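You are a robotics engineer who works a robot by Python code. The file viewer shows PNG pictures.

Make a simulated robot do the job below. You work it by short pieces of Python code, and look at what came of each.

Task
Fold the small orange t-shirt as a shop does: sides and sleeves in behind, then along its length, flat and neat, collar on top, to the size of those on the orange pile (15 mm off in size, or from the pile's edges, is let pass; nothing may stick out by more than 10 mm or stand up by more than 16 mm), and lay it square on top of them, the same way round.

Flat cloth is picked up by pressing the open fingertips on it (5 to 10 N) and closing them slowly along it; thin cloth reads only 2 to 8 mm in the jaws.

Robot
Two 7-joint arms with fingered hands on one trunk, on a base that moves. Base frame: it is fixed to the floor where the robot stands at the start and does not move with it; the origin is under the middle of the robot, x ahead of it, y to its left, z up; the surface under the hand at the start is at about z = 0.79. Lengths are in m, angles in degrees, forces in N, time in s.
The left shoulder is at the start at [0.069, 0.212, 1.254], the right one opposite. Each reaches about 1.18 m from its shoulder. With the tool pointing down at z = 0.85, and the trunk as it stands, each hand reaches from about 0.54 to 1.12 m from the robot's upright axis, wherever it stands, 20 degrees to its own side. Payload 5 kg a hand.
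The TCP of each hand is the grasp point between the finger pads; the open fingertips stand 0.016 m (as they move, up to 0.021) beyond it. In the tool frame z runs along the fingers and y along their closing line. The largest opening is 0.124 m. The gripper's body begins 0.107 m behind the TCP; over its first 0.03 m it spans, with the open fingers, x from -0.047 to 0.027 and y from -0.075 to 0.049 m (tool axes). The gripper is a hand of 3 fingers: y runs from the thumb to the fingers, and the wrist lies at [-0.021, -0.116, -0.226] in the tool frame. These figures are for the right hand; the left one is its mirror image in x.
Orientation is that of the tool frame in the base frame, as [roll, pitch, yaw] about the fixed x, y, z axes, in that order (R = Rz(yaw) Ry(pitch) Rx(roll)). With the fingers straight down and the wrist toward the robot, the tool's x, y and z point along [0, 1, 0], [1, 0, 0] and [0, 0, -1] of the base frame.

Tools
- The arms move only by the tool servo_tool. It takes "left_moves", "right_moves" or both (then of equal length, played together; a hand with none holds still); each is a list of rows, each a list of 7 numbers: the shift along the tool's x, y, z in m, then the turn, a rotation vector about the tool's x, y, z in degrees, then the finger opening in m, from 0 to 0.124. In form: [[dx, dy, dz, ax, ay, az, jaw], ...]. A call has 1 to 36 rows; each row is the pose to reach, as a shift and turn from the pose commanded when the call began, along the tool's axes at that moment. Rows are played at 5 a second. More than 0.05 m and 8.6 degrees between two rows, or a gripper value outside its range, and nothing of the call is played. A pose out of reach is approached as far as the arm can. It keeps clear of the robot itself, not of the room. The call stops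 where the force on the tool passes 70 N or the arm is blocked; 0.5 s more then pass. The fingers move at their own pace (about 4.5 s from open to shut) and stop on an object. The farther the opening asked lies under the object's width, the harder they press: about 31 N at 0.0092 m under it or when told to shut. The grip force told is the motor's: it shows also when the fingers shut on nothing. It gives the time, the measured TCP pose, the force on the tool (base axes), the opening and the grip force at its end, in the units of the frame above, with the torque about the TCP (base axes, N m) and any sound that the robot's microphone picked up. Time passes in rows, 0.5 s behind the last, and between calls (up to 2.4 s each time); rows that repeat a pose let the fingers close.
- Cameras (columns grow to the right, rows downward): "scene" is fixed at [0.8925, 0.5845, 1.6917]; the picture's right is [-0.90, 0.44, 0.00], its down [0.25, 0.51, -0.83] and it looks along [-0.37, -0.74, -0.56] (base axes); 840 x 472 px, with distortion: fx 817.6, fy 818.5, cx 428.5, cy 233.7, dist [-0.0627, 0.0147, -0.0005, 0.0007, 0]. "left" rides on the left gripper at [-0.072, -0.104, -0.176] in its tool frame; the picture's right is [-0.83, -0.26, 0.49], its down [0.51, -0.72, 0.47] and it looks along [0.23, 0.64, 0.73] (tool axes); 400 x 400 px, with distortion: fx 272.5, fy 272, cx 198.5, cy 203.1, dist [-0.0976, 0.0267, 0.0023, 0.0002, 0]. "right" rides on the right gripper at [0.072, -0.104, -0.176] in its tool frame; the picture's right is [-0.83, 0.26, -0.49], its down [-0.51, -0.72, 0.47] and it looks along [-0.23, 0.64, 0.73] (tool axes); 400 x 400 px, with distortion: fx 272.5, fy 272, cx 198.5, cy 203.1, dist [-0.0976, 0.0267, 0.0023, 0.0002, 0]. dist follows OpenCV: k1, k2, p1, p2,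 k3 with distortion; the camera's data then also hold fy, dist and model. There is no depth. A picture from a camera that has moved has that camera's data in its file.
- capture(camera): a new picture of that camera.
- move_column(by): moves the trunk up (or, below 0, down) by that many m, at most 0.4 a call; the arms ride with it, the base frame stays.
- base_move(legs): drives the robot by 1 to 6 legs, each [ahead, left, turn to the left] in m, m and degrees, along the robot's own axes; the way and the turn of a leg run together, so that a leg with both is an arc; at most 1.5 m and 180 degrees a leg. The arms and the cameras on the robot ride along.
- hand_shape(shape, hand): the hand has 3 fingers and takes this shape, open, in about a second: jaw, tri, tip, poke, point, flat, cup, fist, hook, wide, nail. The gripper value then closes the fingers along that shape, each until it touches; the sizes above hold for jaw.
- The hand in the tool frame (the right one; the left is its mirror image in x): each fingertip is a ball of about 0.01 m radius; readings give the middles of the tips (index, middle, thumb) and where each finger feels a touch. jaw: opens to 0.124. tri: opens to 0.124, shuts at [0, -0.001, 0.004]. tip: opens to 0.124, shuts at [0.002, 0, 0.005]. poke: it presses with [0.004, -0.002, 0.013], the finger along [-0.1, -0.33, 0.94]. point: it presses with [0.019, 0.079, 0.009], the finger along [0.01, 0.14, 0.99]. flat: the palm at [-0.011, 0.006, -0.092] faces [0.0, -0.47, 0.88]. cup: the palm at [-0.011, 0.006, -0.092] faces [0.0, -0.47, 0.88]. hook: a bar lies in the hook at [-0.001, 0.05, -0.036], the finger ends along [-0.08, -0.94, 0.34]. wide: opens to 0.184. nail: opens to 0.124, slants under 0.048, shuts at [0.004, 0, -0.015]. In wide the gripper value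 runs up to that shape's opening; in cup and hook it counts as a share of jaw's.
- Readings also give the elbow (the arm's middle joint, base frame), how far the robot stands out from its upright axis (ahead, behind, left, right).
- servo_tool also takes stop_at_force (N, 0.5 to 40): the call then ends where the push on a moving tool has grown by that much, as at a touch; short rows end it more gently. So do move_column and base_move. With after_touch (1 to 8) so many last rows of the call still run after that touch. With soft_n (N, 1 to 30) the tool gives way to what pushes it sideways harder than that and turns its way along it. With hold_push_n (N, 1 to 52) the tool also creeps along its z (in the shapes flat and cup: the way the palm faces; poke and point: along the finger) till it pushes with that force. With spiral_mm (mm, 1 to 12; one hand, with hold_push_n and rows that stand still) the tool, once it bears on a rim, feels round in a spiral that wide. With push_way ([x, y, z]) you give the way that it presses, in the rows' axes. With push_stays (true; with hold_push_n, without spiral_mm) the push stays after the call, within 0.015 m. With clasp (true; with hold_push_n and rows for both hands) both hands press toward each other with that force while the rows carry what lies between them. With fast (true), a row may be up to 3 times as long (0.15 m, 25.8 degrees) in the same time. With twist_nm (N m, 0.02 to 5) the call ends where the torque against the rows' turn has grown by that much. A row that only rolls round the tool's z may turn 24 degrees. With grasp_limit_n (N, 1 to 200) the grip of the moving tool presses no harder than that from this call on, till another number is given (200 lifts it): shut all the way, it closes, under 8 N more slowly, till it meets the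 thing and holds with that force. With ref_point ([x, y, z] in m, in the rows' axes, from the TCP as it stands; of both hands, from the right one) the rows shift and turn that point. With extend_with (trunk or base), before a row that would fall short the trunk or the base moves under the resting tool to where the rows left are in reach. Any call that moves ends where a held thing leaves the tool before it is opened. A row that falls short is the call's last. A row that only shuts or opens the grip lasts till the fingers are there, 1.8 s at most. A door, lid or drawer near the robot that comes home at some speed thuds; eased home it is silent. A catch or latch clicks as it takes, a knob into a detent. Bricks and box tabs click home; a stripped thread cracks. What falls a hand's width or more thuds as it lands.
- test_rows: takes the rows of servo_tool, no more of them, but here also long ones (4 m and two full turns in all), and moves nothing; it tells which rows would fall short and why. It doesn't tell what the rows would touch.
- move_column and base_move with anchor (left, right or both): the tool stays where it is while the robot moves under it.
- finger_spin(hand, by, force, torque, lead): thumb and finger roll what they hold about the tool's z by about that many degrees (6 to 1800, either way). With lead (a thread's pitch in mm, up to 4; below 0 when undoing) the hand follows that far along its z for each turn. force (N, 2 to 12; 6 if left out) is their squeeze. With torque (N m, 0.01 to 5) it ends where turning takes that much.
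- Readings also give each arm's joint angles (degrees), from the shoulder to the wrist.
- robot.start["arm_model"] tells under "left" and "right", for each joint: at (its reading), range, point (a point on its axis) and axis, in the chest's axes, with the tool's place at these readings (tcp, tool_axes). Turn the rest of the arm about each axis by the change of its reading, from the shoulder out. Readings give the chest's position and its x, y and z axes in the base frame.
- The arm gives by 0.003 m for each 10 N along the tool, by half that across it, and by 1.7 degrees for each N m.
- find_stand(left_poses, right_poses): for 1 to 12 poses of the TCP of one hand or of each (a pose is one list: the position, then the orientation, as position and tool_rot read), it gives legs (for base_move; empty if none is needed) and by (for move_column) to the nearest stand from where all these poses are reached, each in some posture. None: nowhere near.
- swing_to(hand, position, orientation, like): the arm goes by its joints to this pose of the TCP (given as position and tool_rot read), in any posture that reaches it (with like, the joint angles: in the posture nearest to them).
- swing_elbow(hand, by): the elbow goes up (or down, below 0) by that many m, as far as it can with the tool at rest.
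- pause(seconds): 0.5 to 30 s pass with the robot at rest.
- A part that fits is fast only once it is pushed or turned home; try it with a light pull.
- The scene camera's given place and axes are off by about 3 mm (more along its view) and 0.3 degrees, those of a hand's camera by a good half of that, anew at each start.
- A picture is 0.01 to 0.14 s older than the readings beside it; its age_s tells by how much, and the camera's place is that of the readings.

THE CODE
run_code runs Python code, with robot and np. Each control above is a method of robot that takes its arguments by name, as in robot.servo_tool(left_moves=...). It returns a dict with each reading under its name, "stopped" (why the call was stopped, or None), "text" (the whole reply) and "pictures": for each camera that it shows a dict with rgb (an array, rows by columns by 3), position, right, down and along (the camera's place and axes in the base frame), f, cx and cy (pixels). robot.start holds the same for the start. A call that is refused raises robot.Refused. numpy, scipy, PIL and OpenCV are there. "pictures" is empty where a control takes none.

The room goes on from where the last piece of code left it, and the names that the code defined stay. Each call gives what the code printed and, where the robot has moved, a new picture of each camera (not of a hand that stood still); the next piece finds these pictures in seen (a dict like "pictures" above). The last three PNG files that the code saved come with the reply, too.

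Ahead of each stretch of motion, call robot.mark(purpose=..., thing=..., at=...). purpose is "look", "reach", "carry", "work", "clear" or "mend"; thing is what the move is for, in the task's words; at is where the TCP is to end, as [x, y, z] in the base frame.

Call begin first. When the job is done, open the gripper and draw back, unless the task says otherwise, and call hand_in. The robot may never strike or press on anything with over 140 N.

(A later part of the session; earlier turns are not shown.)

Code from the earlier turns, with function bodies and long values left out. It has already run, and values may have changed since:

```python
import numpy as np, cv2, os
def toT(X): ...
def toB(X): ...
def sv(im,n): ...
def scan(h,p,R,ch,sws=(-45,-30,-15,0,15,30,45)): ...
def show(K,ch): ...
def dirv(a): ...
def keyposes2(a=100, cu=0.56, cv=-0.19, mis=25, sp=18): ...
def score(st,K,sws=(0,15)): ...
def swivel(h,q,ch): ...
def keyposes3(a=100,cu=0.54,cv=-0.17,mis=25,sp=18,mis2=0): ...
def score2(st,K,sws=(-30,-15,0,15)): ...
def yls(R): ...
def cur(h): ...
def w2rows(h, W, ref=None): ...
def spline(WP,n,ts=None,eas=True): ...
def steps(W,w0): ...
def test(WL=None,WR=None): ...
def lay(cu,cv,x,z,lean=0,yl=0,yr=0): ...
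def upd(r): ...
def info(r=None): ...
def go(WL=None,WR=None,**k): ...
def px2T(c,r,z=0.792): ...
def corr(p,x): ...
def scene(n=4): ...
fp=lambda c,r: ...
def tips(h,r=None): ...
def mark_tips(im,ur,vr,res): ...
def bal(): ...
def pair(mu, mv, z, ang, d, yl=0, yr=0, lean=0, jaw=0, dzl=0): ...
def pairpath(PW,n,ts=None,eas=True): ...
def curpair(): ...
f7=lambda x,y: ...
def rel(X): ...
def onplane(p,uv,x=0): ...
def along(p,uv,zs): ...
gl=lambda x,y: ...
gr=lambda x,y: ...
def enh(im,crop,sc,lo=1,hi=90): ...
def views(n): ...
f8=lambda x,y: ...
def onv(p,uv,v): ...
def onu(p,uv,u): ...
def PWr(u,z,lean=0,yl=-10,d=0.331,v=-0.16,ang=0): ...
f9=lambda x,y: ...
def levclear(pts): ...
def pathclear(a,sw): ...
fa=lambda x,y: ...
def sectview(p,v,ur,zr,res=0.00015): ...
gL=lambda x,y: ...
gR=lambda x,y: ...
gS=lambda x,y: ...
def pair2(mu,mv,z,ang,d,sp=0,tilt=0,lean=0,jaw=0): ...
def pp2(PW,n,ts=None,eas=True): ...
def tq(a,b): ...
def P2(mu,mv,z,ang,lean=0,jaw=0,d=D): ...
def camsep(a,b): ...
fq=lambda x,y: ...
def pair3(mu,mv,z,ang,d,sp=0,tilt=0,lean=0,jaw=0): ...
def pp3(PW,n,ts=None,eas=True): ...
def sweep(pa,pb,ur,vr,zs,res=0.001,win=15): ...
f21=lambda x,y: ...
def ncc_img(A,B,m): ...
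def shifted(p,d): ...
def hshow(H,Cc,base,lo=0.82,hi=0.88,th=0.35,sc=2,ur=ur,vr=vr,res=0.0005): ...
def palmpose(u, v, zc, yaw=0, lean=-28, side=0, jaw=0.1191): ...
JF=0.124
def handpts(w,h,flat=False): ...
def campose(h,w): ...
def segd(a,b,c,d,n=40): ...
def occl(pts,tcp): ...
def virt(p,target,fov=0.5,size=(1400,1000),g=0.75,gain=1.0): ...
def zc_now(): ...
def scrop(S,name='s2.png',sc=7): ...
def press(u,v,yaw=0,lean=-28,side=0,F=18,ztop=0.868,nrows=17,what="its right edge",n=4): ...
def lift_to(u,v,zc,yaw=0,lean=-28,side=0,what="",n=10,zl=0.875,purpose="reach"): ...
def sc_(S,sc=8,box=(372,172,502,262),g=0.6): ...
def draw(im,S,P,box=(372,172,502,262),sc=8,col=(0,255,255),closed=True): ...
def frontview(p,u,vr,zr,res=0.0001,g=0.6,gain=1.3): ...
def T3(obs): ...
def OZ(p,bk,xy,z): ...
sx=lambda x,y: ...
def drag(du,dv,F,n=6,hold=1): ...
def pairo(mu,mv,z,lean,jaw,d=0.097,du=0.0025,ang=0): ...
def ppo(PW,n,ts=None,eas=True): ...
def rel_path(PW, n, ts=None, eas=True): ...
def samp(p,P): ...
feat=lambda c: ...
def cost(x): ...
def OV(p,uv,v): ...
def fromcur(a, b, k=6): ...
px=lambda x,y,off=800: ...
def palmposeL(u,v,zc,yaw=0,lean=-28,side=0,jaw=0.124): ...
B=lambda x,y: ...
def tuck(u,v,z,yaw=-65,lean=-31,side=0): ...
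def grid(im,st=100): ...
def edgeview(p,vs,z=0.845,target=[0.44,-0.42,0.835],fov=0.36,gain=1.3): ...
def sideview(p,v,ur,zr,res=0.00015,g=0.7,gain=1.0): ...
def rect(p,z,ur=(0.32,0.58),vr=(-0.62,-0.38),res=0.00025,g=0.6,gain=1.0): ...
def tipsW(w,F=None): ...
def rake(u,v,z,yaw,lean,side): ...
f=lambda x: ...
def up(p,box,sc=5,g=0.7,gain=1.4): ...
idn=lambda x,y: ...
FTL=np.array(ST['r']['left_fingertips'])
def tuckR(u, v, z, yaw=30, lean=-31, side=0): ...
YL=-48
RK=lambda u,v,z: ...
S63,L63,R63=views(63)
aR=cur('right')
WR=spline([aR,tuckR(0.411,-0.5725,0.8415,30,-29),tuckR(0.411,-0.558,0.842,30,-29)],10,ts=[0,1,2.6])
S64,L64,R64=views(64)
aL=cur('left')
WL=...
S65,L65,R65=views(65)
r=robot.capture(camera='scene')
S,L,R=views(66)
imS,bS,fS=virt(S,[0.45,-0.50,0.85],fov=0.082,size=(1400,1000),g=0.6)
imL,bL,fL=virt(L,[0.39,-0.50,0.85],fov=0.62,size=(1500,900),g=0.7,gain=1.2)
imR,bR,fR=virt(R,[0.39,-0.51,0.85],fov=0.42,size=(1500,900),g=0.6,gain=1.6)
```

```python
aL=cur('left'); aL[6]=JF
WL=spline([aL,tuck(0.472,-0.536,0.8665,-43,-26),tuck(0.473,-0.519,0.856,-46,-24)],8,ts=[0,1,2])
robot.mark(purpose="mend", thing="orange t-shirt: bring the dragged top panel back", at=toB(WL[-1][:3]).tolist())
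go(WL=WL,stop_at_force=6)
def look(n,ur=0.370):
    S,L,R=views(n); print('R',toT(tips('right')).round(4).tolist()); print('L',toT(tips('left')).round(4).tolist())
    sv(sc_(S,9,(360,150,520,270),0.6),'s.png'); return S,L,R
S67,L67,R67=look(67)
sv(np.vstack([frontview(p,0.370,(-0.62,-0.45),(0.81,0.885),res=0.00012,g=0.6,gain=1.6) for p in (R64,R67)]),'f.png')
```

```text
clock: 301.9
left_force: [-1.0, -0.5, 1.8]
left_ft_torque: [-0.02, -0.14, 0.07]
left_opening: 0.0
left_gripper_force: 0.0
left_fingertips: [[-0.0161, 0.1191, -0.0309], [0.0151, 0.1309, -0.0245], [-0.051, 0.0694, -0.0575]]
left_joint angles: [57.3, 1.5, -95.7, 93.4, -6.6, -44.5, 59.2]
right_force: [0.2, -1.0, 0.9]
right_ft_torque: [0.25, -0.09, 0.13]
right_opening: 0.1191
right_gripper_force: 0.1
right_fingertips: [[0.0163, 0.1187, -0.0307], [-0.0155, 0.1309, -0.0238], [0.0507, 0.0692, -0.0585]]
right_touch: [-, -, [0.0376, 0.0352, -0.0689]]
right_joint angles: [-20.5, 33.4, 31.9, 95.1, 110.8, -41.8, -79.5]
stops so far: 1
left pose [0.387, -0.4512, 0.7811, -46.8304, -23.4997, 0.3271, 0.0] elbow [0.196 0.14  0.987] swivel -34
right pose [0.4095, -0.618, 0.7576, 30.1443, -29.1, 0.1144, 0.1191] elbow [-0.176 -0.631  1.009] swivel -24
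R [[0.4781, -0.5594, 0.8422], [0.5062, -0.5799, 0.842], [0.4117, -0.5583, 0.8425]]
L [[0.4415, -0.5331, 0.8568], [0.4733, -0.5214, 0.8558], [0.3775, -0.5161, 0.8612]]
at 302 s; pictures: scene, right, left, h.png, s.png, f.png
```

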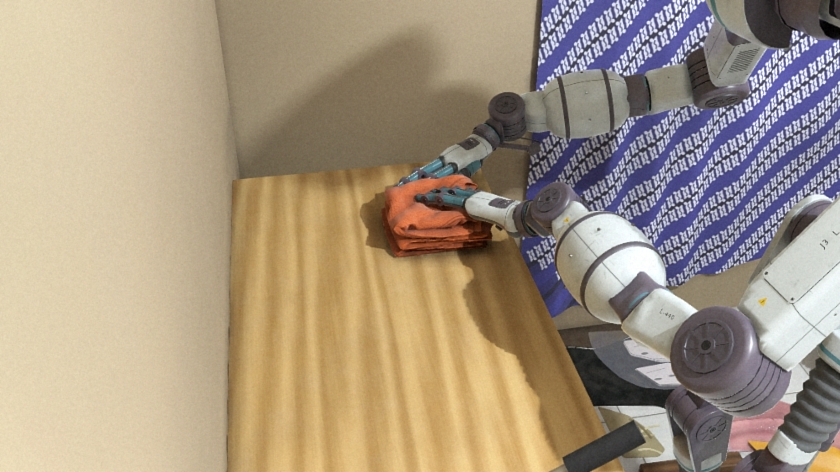

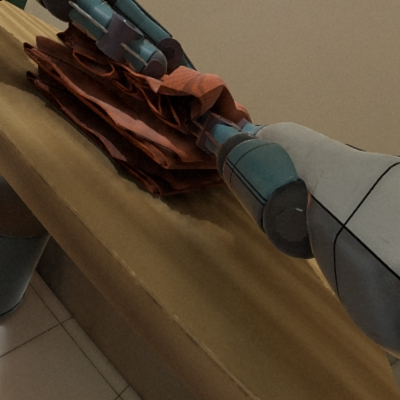

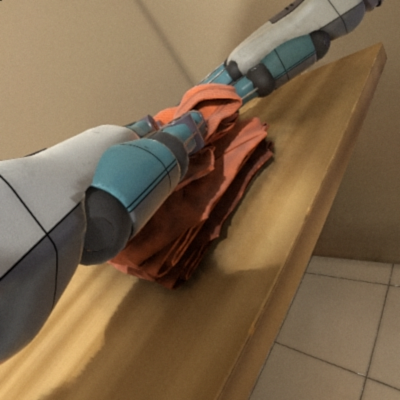

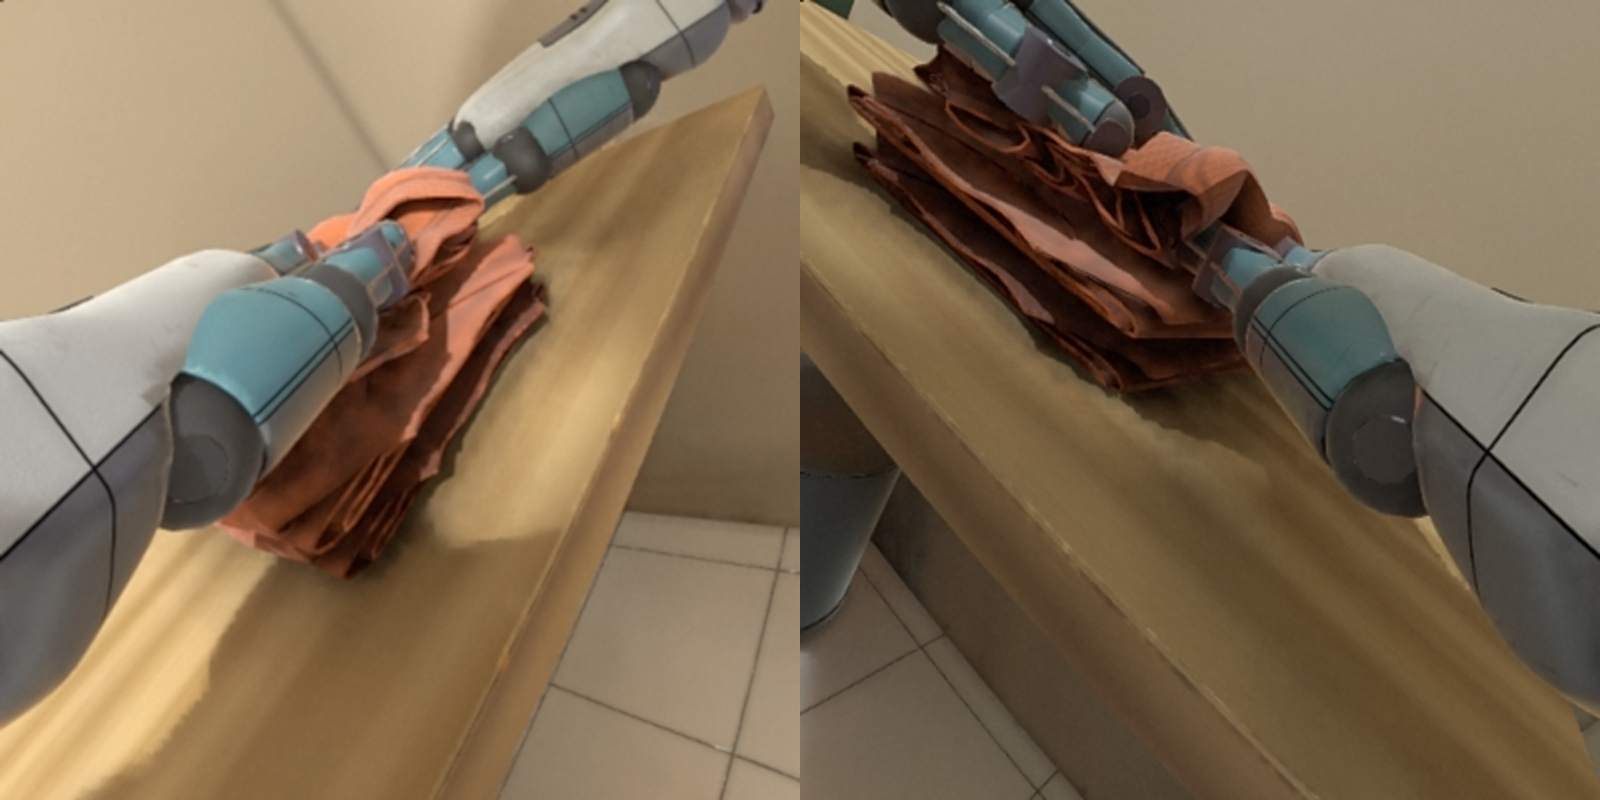

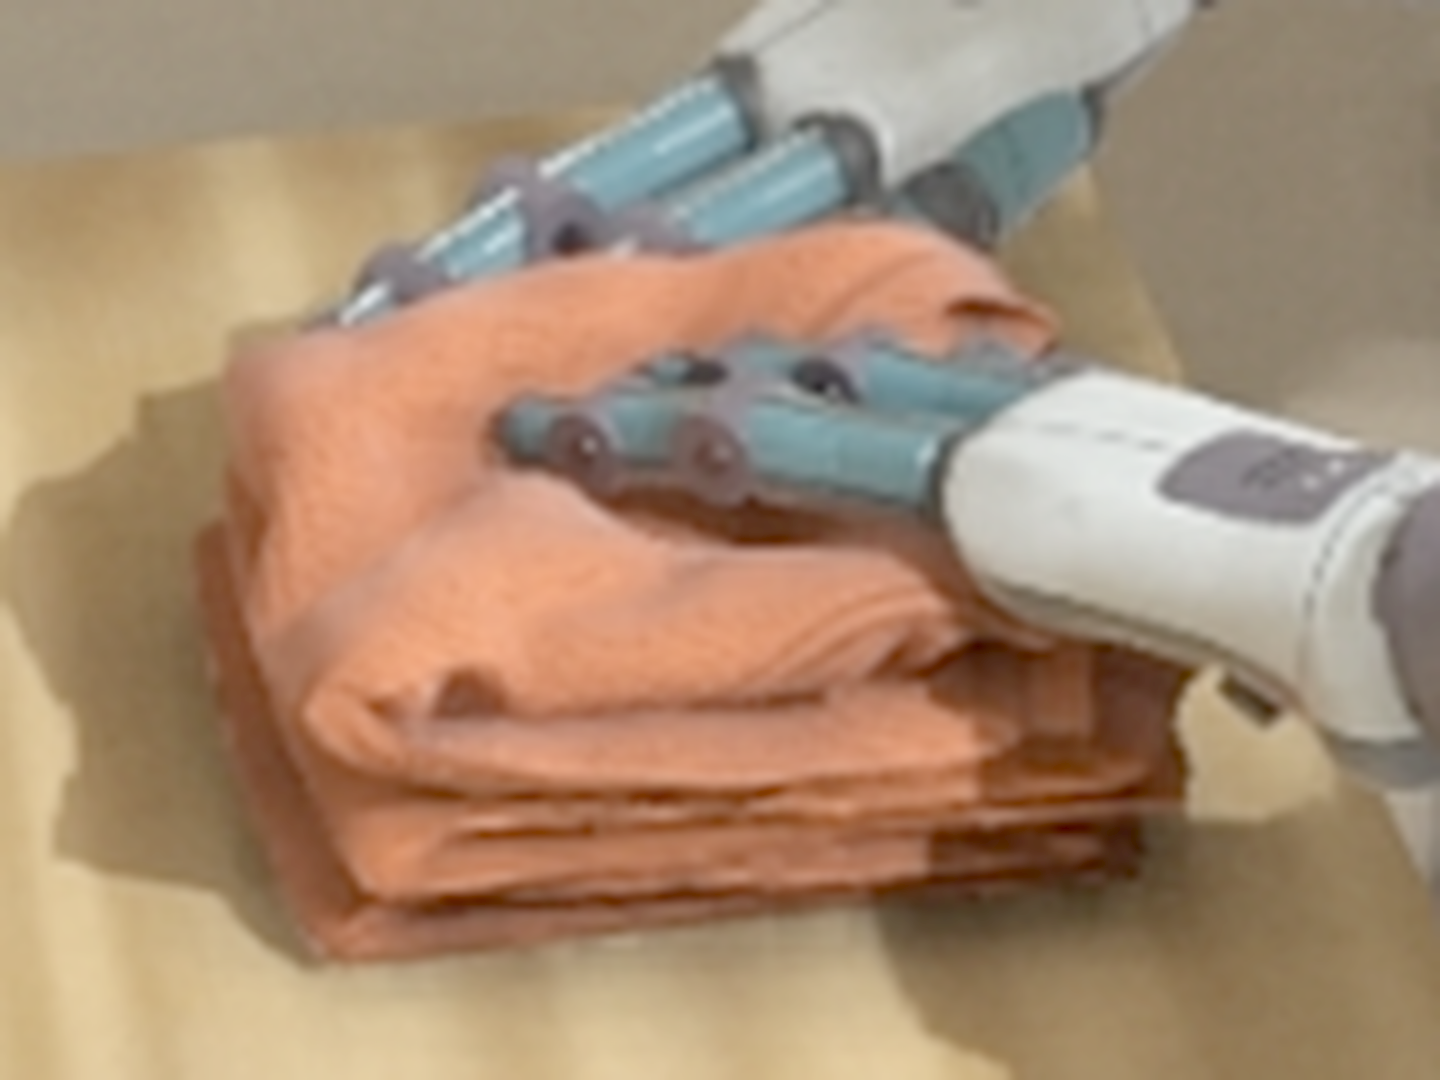

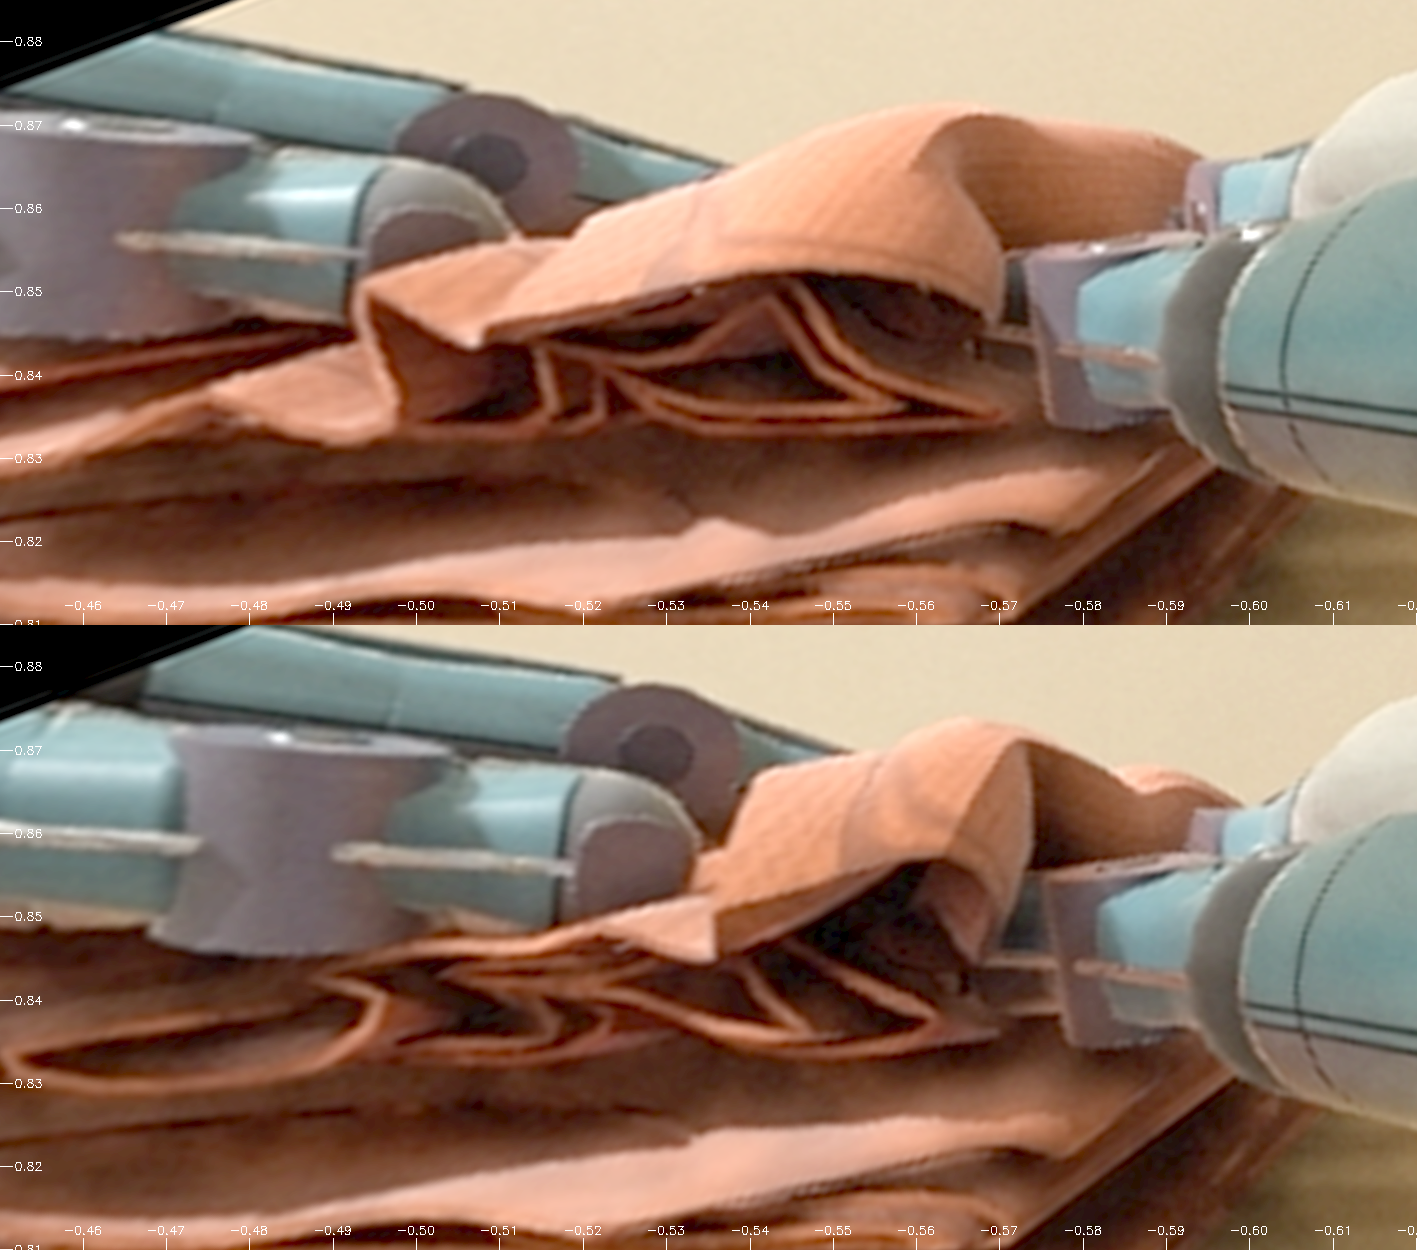

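```python
aL=cur('left'); aL[6]=JF
WL=spline([aL,tuck(0.473,-0.511,0.854,-47,-23),tuck(0.473,-0.502,0.8535,-47,-23),tuck(0.473,-0.501,0.862,-47,-23),tuck(0.473,-0.501,0.880,-47,-24)],11,ts=[0,1,2.2,3,4.2])
robot.mark(purpose="mend", thing="orange t-shirt: bring the dragged top panel back and let go", at=toB(WL[-1][:3]).tolist())
go(WL=WL)
S68,L68,R68=look(68)
sv(np.vstack([frontview(p,0.370,(-0.62,-0.45),(0.81,0.885),res=0.00012,g=0.6,gain=1.6) for p in (R64,R68)]),'f.png')
```

```text
clock: 305.2
left_force: [-0.6, -0.1, 0.3]
left_ft_torque: [0.06, -0.05, 0.08]
left_opening: 0.0
left_gripper_force: 0.1
left_fingertips: [[-0.0166, 0.1184, -0.0303], [0.0145, 0.1309, -0.0246], [-0.051, 0.0694, -0.0575]]
left_joint angles: [59.0, 4.3, -95.2, 98.0, -5.1, -45.5, 59.0]
right_force: [0.2, -1.1, 0.7]
right_ft_torque: [0.25, -0.11, 0.12]
right_opening: 0.0
right_gripper_force: 0.2
right_fingertips: [[0.0157, 0.1205, -0.0316], [-0.0155, 0.1309, -0.0238], [0.0498, 0.0697, -0.0583]]
right_joint angles: [-20.5, 33.4, 32.0, 95.1, 110.8, -41.9, -79.6]
stops so far: 1
left pose [0.388, -0.4298, 0.8046, -46.8, -24.1, 0.0, 0.0] elbow [0.201 0.165 0.997] swivel -33
right pose [0.4096, -0.618, 0.7579, 30.2443, -29.1, 0.1144, 0.0] elbow [-0.176 -0.631  1.009] swivel -24
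R [[0.4794, -0.5592, 0.8441], [0.5062, -0.5797, 0.8423], [0.4126, -0.5587, 0.8428]]
L [[0.4414, -0.5109, 0.8806], [0.4735, -0.4997, 0.8805], [0.3781, -0.4938, 0.8854]]
at 305 s; pictures: scene, left, h.png, s.png, f.png
```

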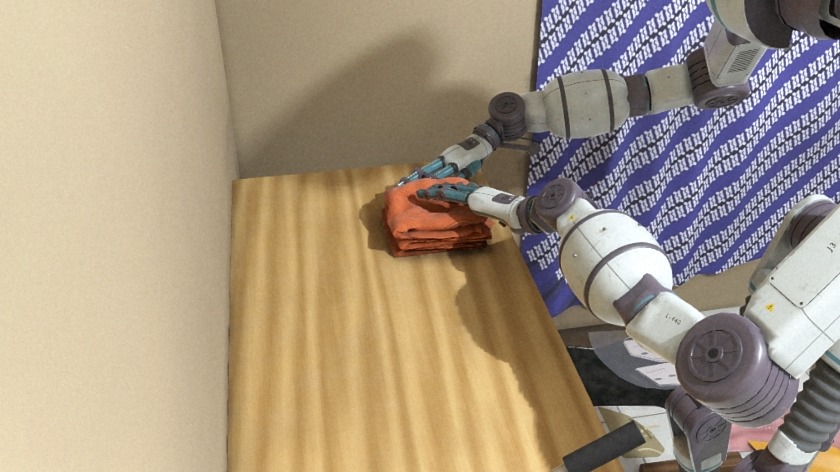

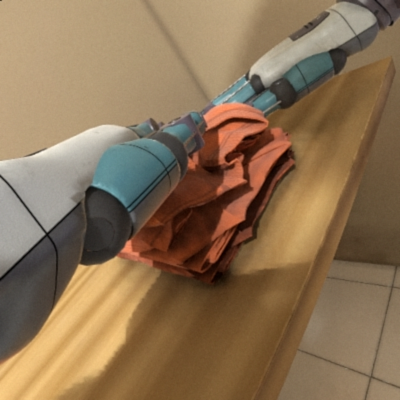

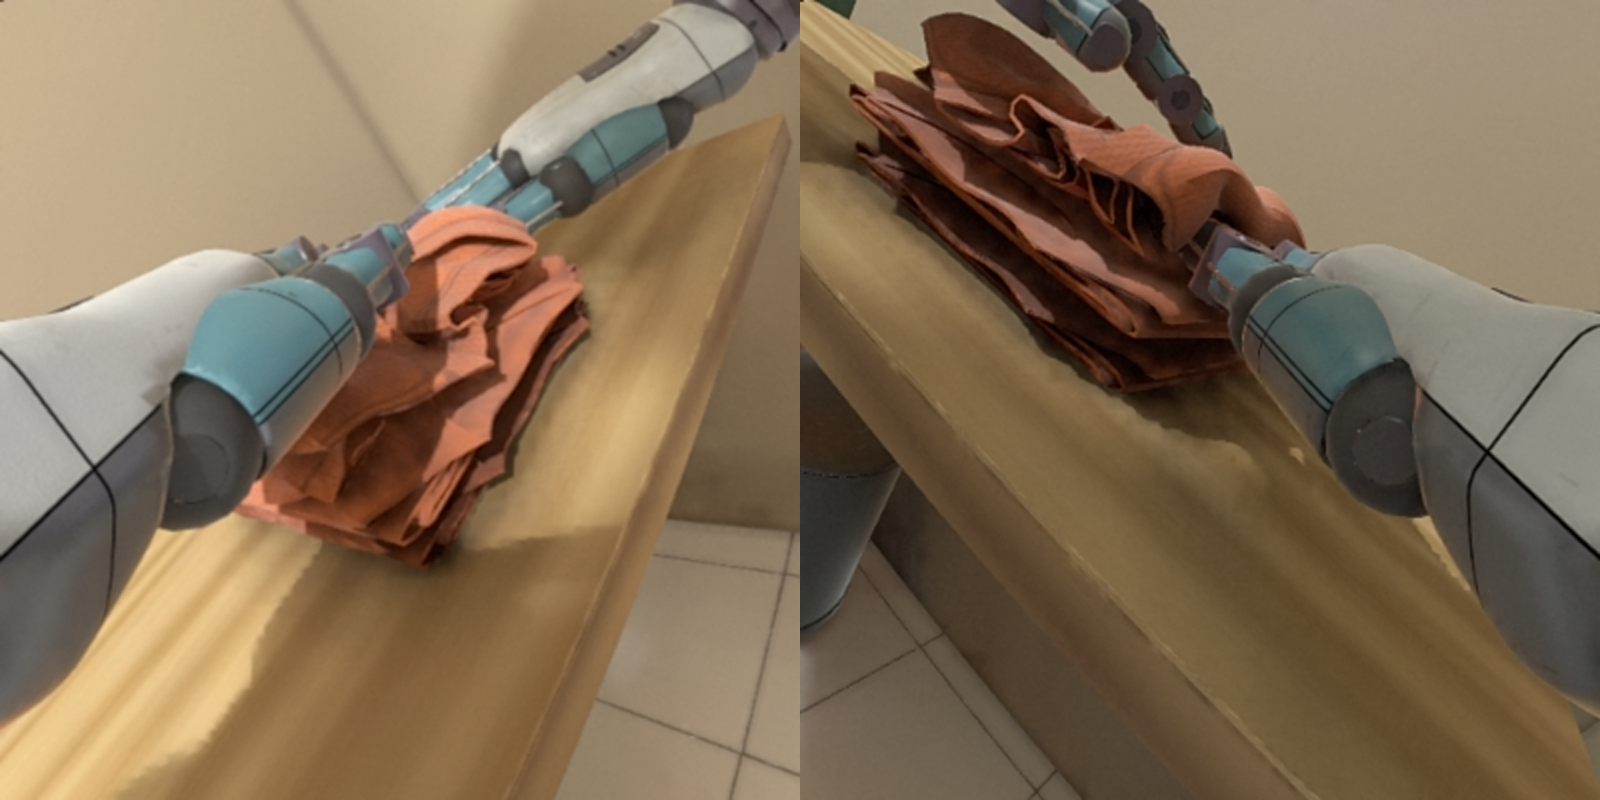

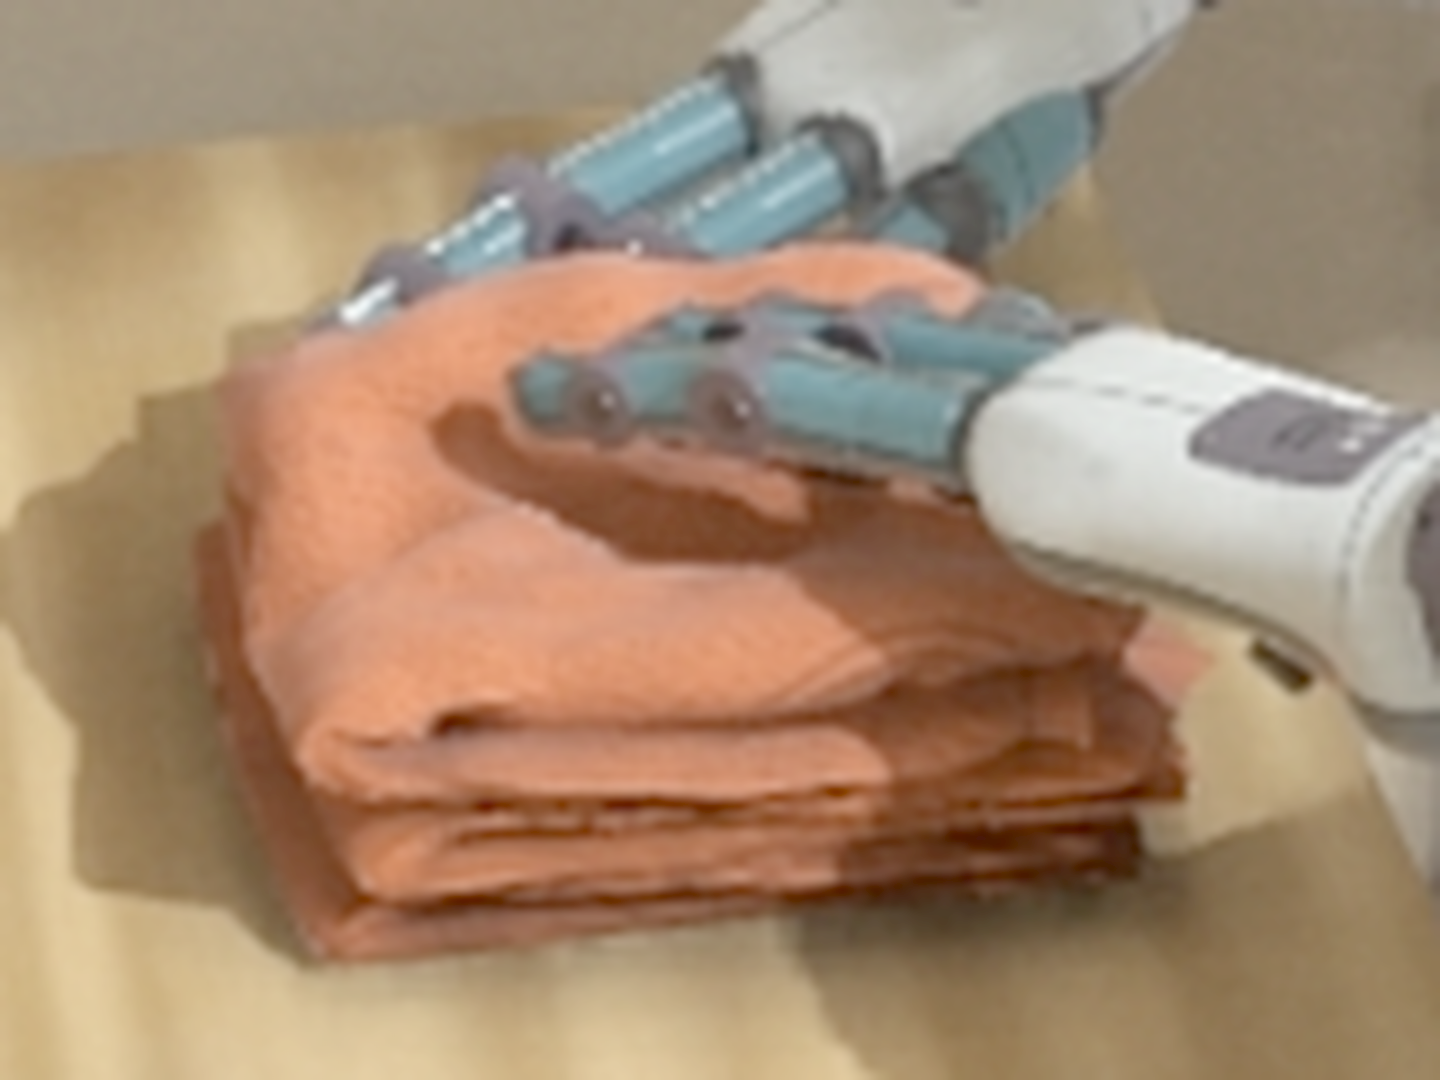

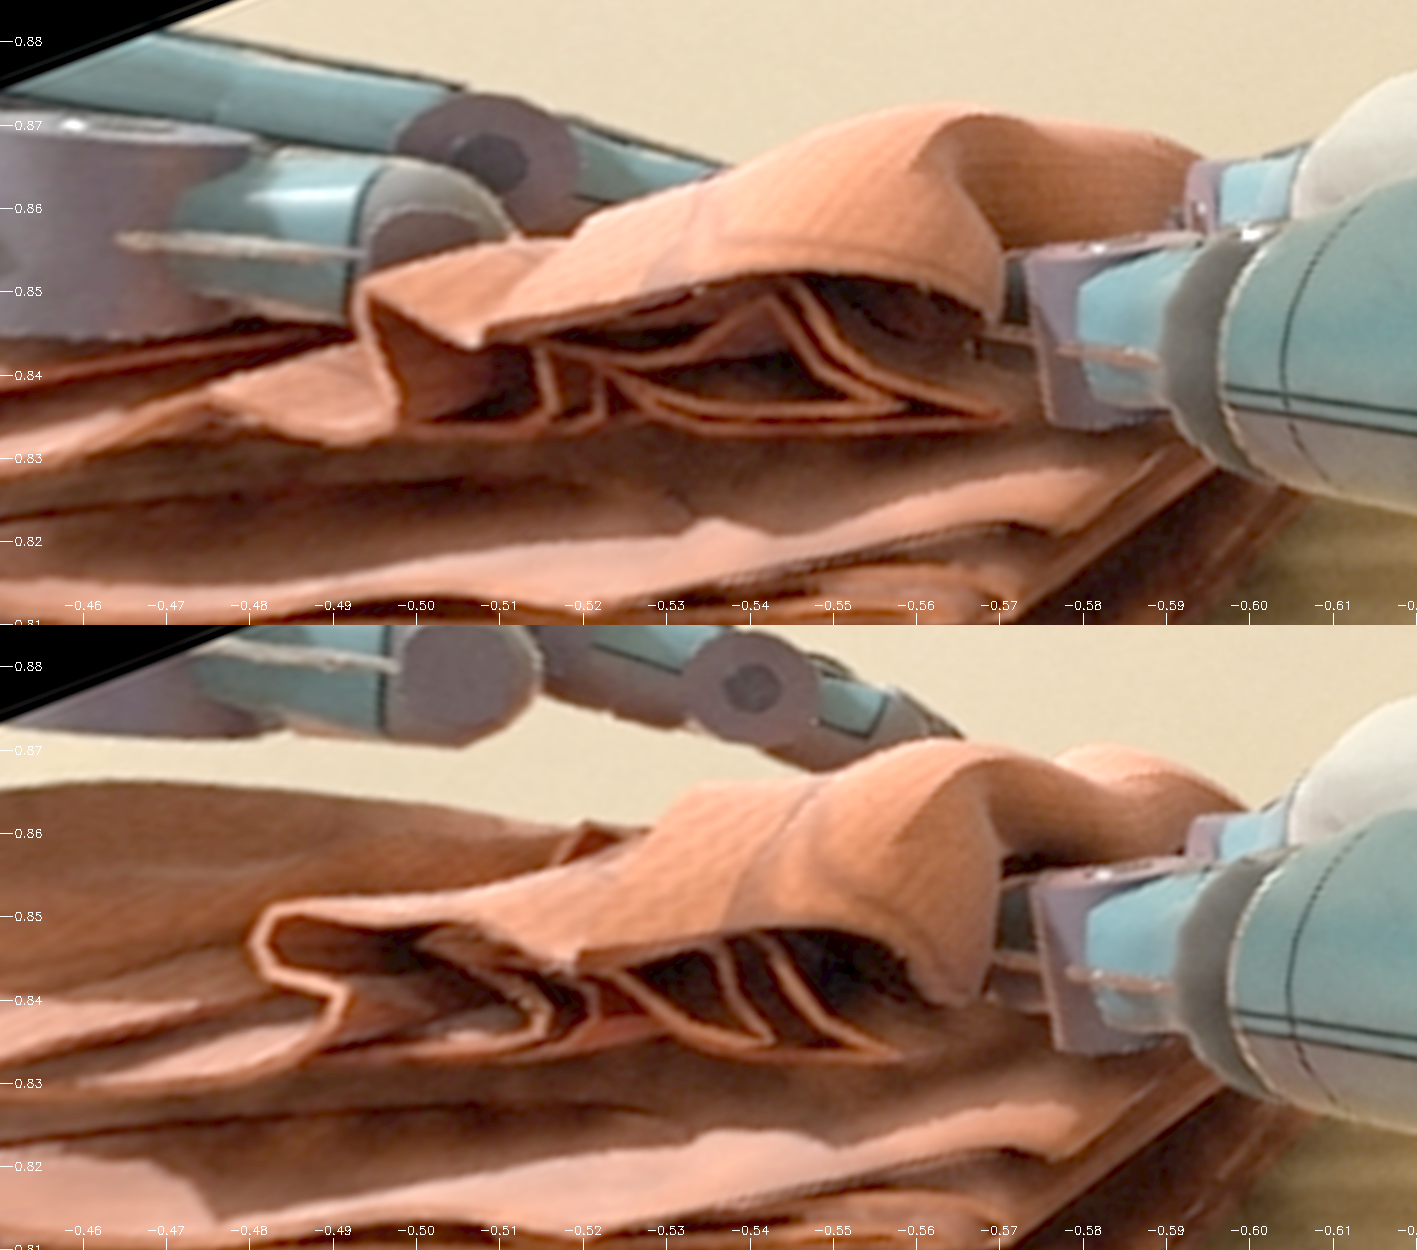

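```python
imL,bL,fL=virt(L68,[0.385,-0.49,0.845],fov=0.52,size=(1500,1000),g=0.7,gain=1.1); sv(grid(imL),'l.png')
imR,bR,fR=virt(R68,[0.385,-0.51,0.845],fov=0.42,size=(1500,800),g=0.6,gain=1.6); sv(grid(imR),'r.png')
imS,bS,fS=virt(S68,[0.45,-0.49,0.84],fov=0.082,size=(1400,1000),g=0.5); sv(grid(imS),'s.png')
```

```text
at 305 s; pictures: l.png, r.png, s.png
```

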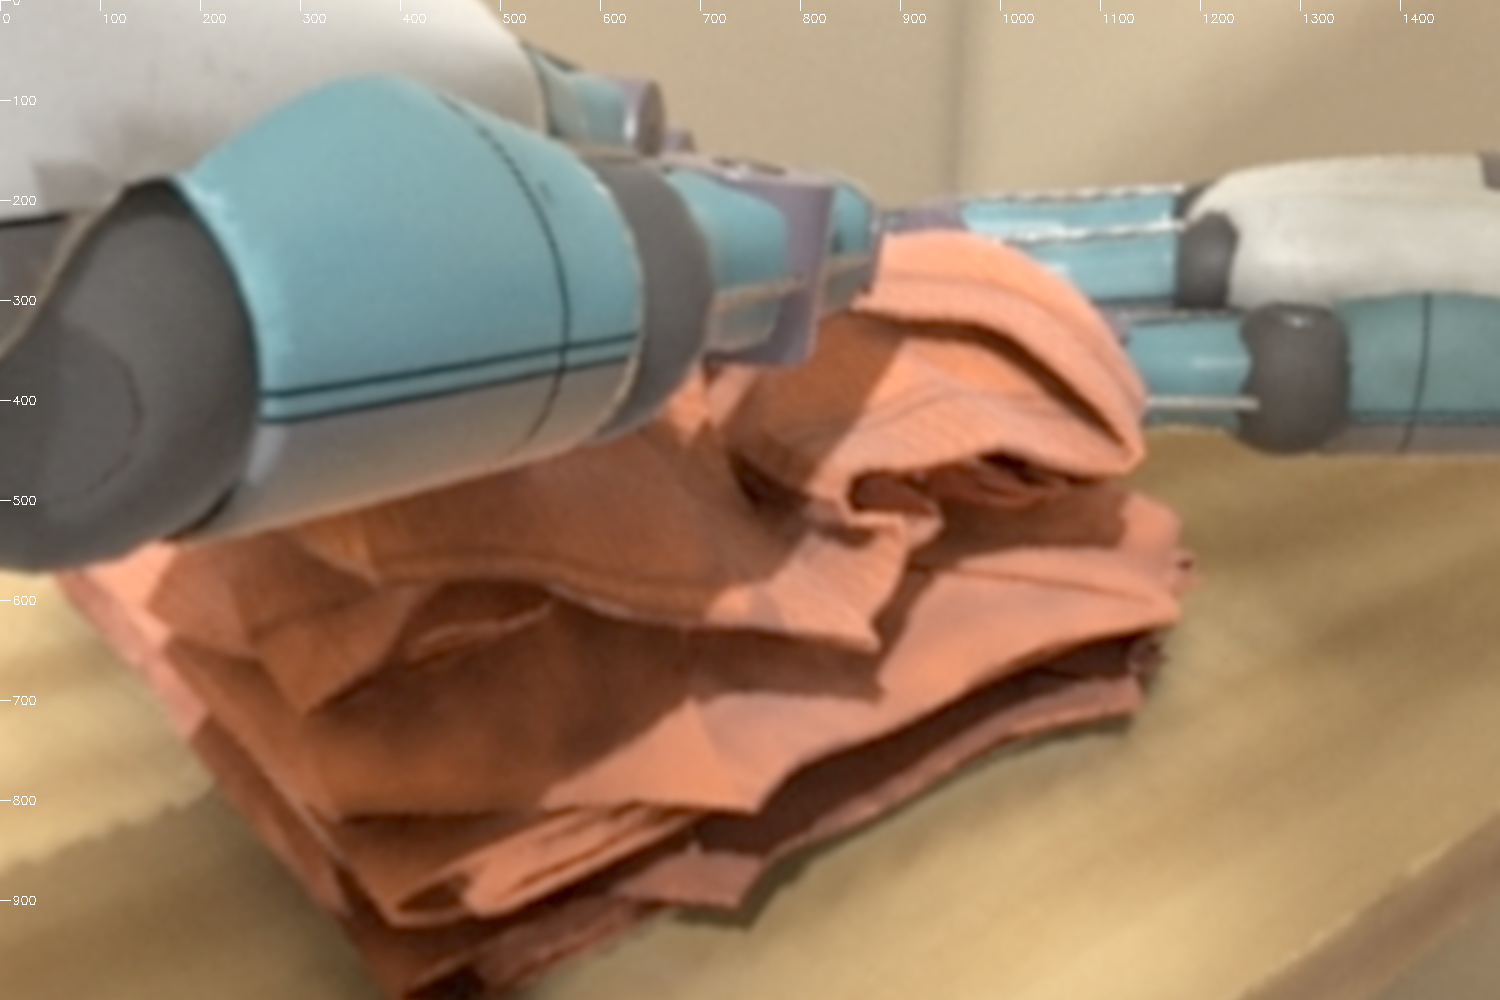

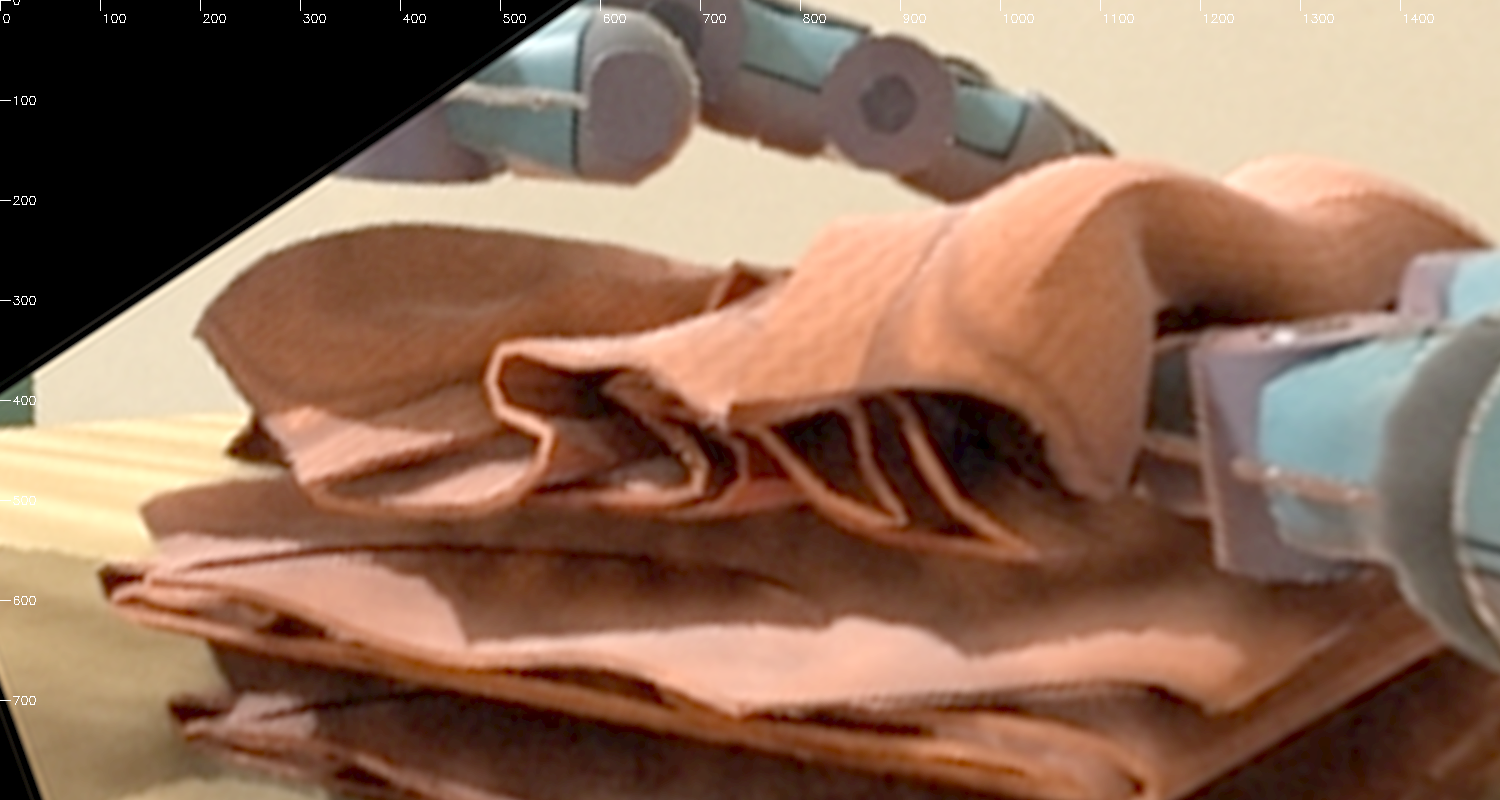

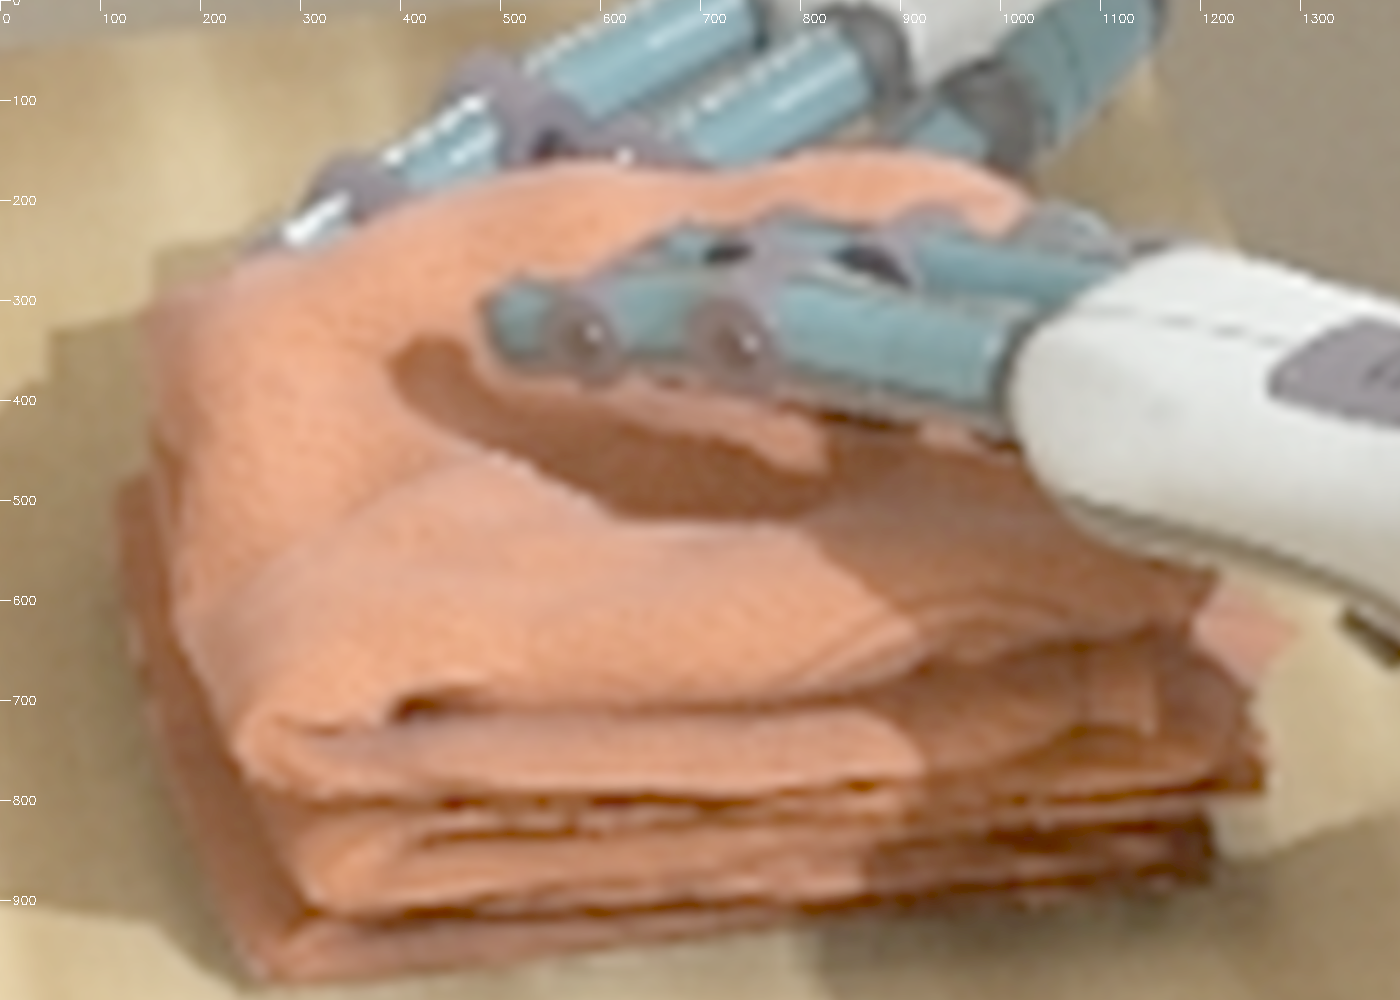

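```python
print('L collar tip',T3([(L68,bL,(875,648)),(R68,bR,(310,490))]))
print('R collar tip',T3([(L68,bL,(1130,468)),(R68,bR,(728,420))]))
print('pleat',T3([(L68,bL,(850,490)),(R68,bR,(495,375))]))
print('L shoulder',T3([(L68,bL,(378,578)),(R68,bR,(198,330))]))
print('L hem',T3([(L68,bL,(303,712)),(R68,bR,(228,453))]), T3([(L68,bL,(303,712)),(S68,bS,(1150,735))]))
print('pile L tip',T3([(L68,bL,(755,808)),(R68,bR,(150,570))]))
print('pile R tip',T3([(L68,bL,(1175,618)),(R68,bR,(742,712))]))
print('pile L shoulder',T3([(L68,bL,(335,818)),(R68,bR,(145,512))]))
for nm,xy,z in [('top L edge',(600,700),0.846),('top L edge2',(850,685),0.846),('lower L edge',(600,790),0.834),('far L',(245,750),0.842),('far mid',(172,600),0.843),('far R',(140,330),0.843)]: print(nm,OZ(S68,bS,xy,z))
```

```text
L collar tip (array([ 0.3446, -0.4793,  0.8368]), array([1.8, 2. ]))
R collar tip (array([ 0.3492, -0.5372,  0.8481]), array([2. , 2.8]))
pleat (array([ 0.3627, -0.4907,  0.8504]), array([3. , 3.3]))
L shoulder (array([ 0.3691, -0.4215,  0.8534]), array([3. , 2.5]))
L hem (array([ 0.3787, -0.4142,  0.8342]), array([2.6, 2.1])) (array([ 0.3834, -0.4148,  0.8318]), array([2.9, 1.1]))
pile L tip (array([ 0.3393, -0.4546,  0.8251]), array([1.2, 1.1]))
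pile R tip (array([ 0.3427, -0.5445,  0.8226]), array([2., 3.]))
pile L shoulder (array([ 0.3658, -0.412 ,  0.8263]), array([2.6, 2.1]))
top L edge [ 0.4815 -0.4207  0.846 ]
top L edge2 [ 0.4372 -0.4168  0.846 ]
lower L edge [ 0.4835 -0.4103  0.834 ]
far L [ 0.5446 -0.4231  0.842 ]
far mid [ 0.5506 -0.4714  0.843 ]
far R [ 0.5435 -0.5643  0.843 ]
at 305 s; pictures: none, as the robot has not moved
```

```python
aL=cur('left'); aL[6]=JF; aR=cur('right'); aR[6]=JF
WR=spline([aR,tuckR(0.411,-0.570,0.8415,30,-29),tuckR(0.411,-0.577,0.8455,30,-29),tuckR(0.410,-0.612,0.846,29,-29),tuckR(0.43,-0.622,0.872,12,-28),palmpose(0.403,-0.61,0.885,-10,jaw=JF)],24,ts=[0,1.5,2.3,4,5.6,7.6])
WL=spline([aL,tuck(0.474,-0.47,0.887,-50,-24),tuck(0.475,-0.36,0.885,-58,-26),tuck(0.475,-0.35,0.880,-60,-27)],24,ts=[0,1.5,5,7.6])
print(steps(WL,aL),steps(WR,aR),tq(WL,WR),camsep(WL,WR),pathclear(WL,-33),pathclear(WL,-6))
for w in WR[::3]: print(tipsW(w).round(3).tolist())
robot.mark(purpose="mend", thing="orange t-shirt: draw the right side back out to the pile's edge", at=toB(WR[-1][:3]).tolist())
go(WL=WL,WR=WR)
S69,L69,R69=look(69)
imR,bR,fR=virt(R69,[0.40,-0.53,0.845],fov=0.6,size=(1500,1000),g=0.65,gain=1.4); sv(grid(imR),'r.png')
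```

```text
(np.float64(0.0167), np.float64(1.1)) (np.float64(0.0147), np.float64(5.1)) ['every row is in reach'] 0.3032637574381584 ([111, 115, 142, 146, 146, 146], 30) ([56, 39, 52, 61, 61, 62], 26)
[[0.478, -0.561, 0.841], [0.506, -0.581, 0.842], [0.411, -0.559, 0.842]]
[[0.478, -0.567, 0.841], [0.506, -0.588, 0.841], [0.411, -0.565, 0.842]]
[[0.478, -0.575, 0.842], [0.506, -0.596, 0.843], [0.411, -0.573, 0.843]]
[[0.478, -0.594, 0.845], [0.506, -0.615, 0.846], [0.41, -0.592, 0.846]]
[[0.478, -0.618, 0.846], [0.505, -0.639, 0.847], [0.411, -0.613, 0.847]]
[[0.491, -0.64, 0.866], [0.513, -0.667, 0.866], [0.427, -0.621, 0.868]]
[[0.504, -0.644, 0.882], [0.52, -0.675, 0.882], [0.445, -0.612, 0.884]]
[[0.524, -0.621, 0.893], [0.535, -0.654, 0.893], [0.471, -0.58, 0.895]]
clock: 310.6
left_force: [-0.6, -0.6, 0.0]
left_ft_torque: [0.07, -0.05, 0.12]
left_opening: 0.0
left_gripper_force: 0.0
left_fingertips: [[-0.0166, 0.1184, -0.0303], [0.0145, 0.1309, -0.0246], [-0.051, 0.0694, -0.0575]]
left_joint angles: [69.4, 23.6, -100.4, 104.1, 3.7, -20.3, 53.6]
right_force: [-0.2, -1.2, -0.5]
right_ft_torque: [0.12, -0.08, 0.2]
right_opening: 0.0
right_gripper_force: 0.0
right_fingertips: [[0.0157, 0.1205, -0.0316], [-0.0155, 0.1309, -0.0238], [0.0513, 0.0688, -0.0578]]
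right_joint angles: [-11.0, 11.1, 37.0, 117.2, 31.1, -36.1, -7.7]
stops so far: 1
left pose [0.4099, -0.2661, 0.7992, -59.8007, -26.3998, -0.2233, 0.0] elbow [0.201 0.327 1.075] swivel -12
right pose [0.4424, -0.606, 0.8165, -10.0473, -27.8, -0.113, 0.0] elbow [-0.188 -0.465  0.913] swivel -56
R [[0.5356, -0.6065, 0.9006], [0.5427, -0.6394, 0.8986], [0.4847, -0.5613, 0.8996]]
L [[0.4423, -0.3543, 0.879], [0.4761, -0.3506, 0.8794], [0.3844, -0.3232, 0.8817]]
at 311 s; pictures: scene, right, left, h.png, s.png, r.png
```

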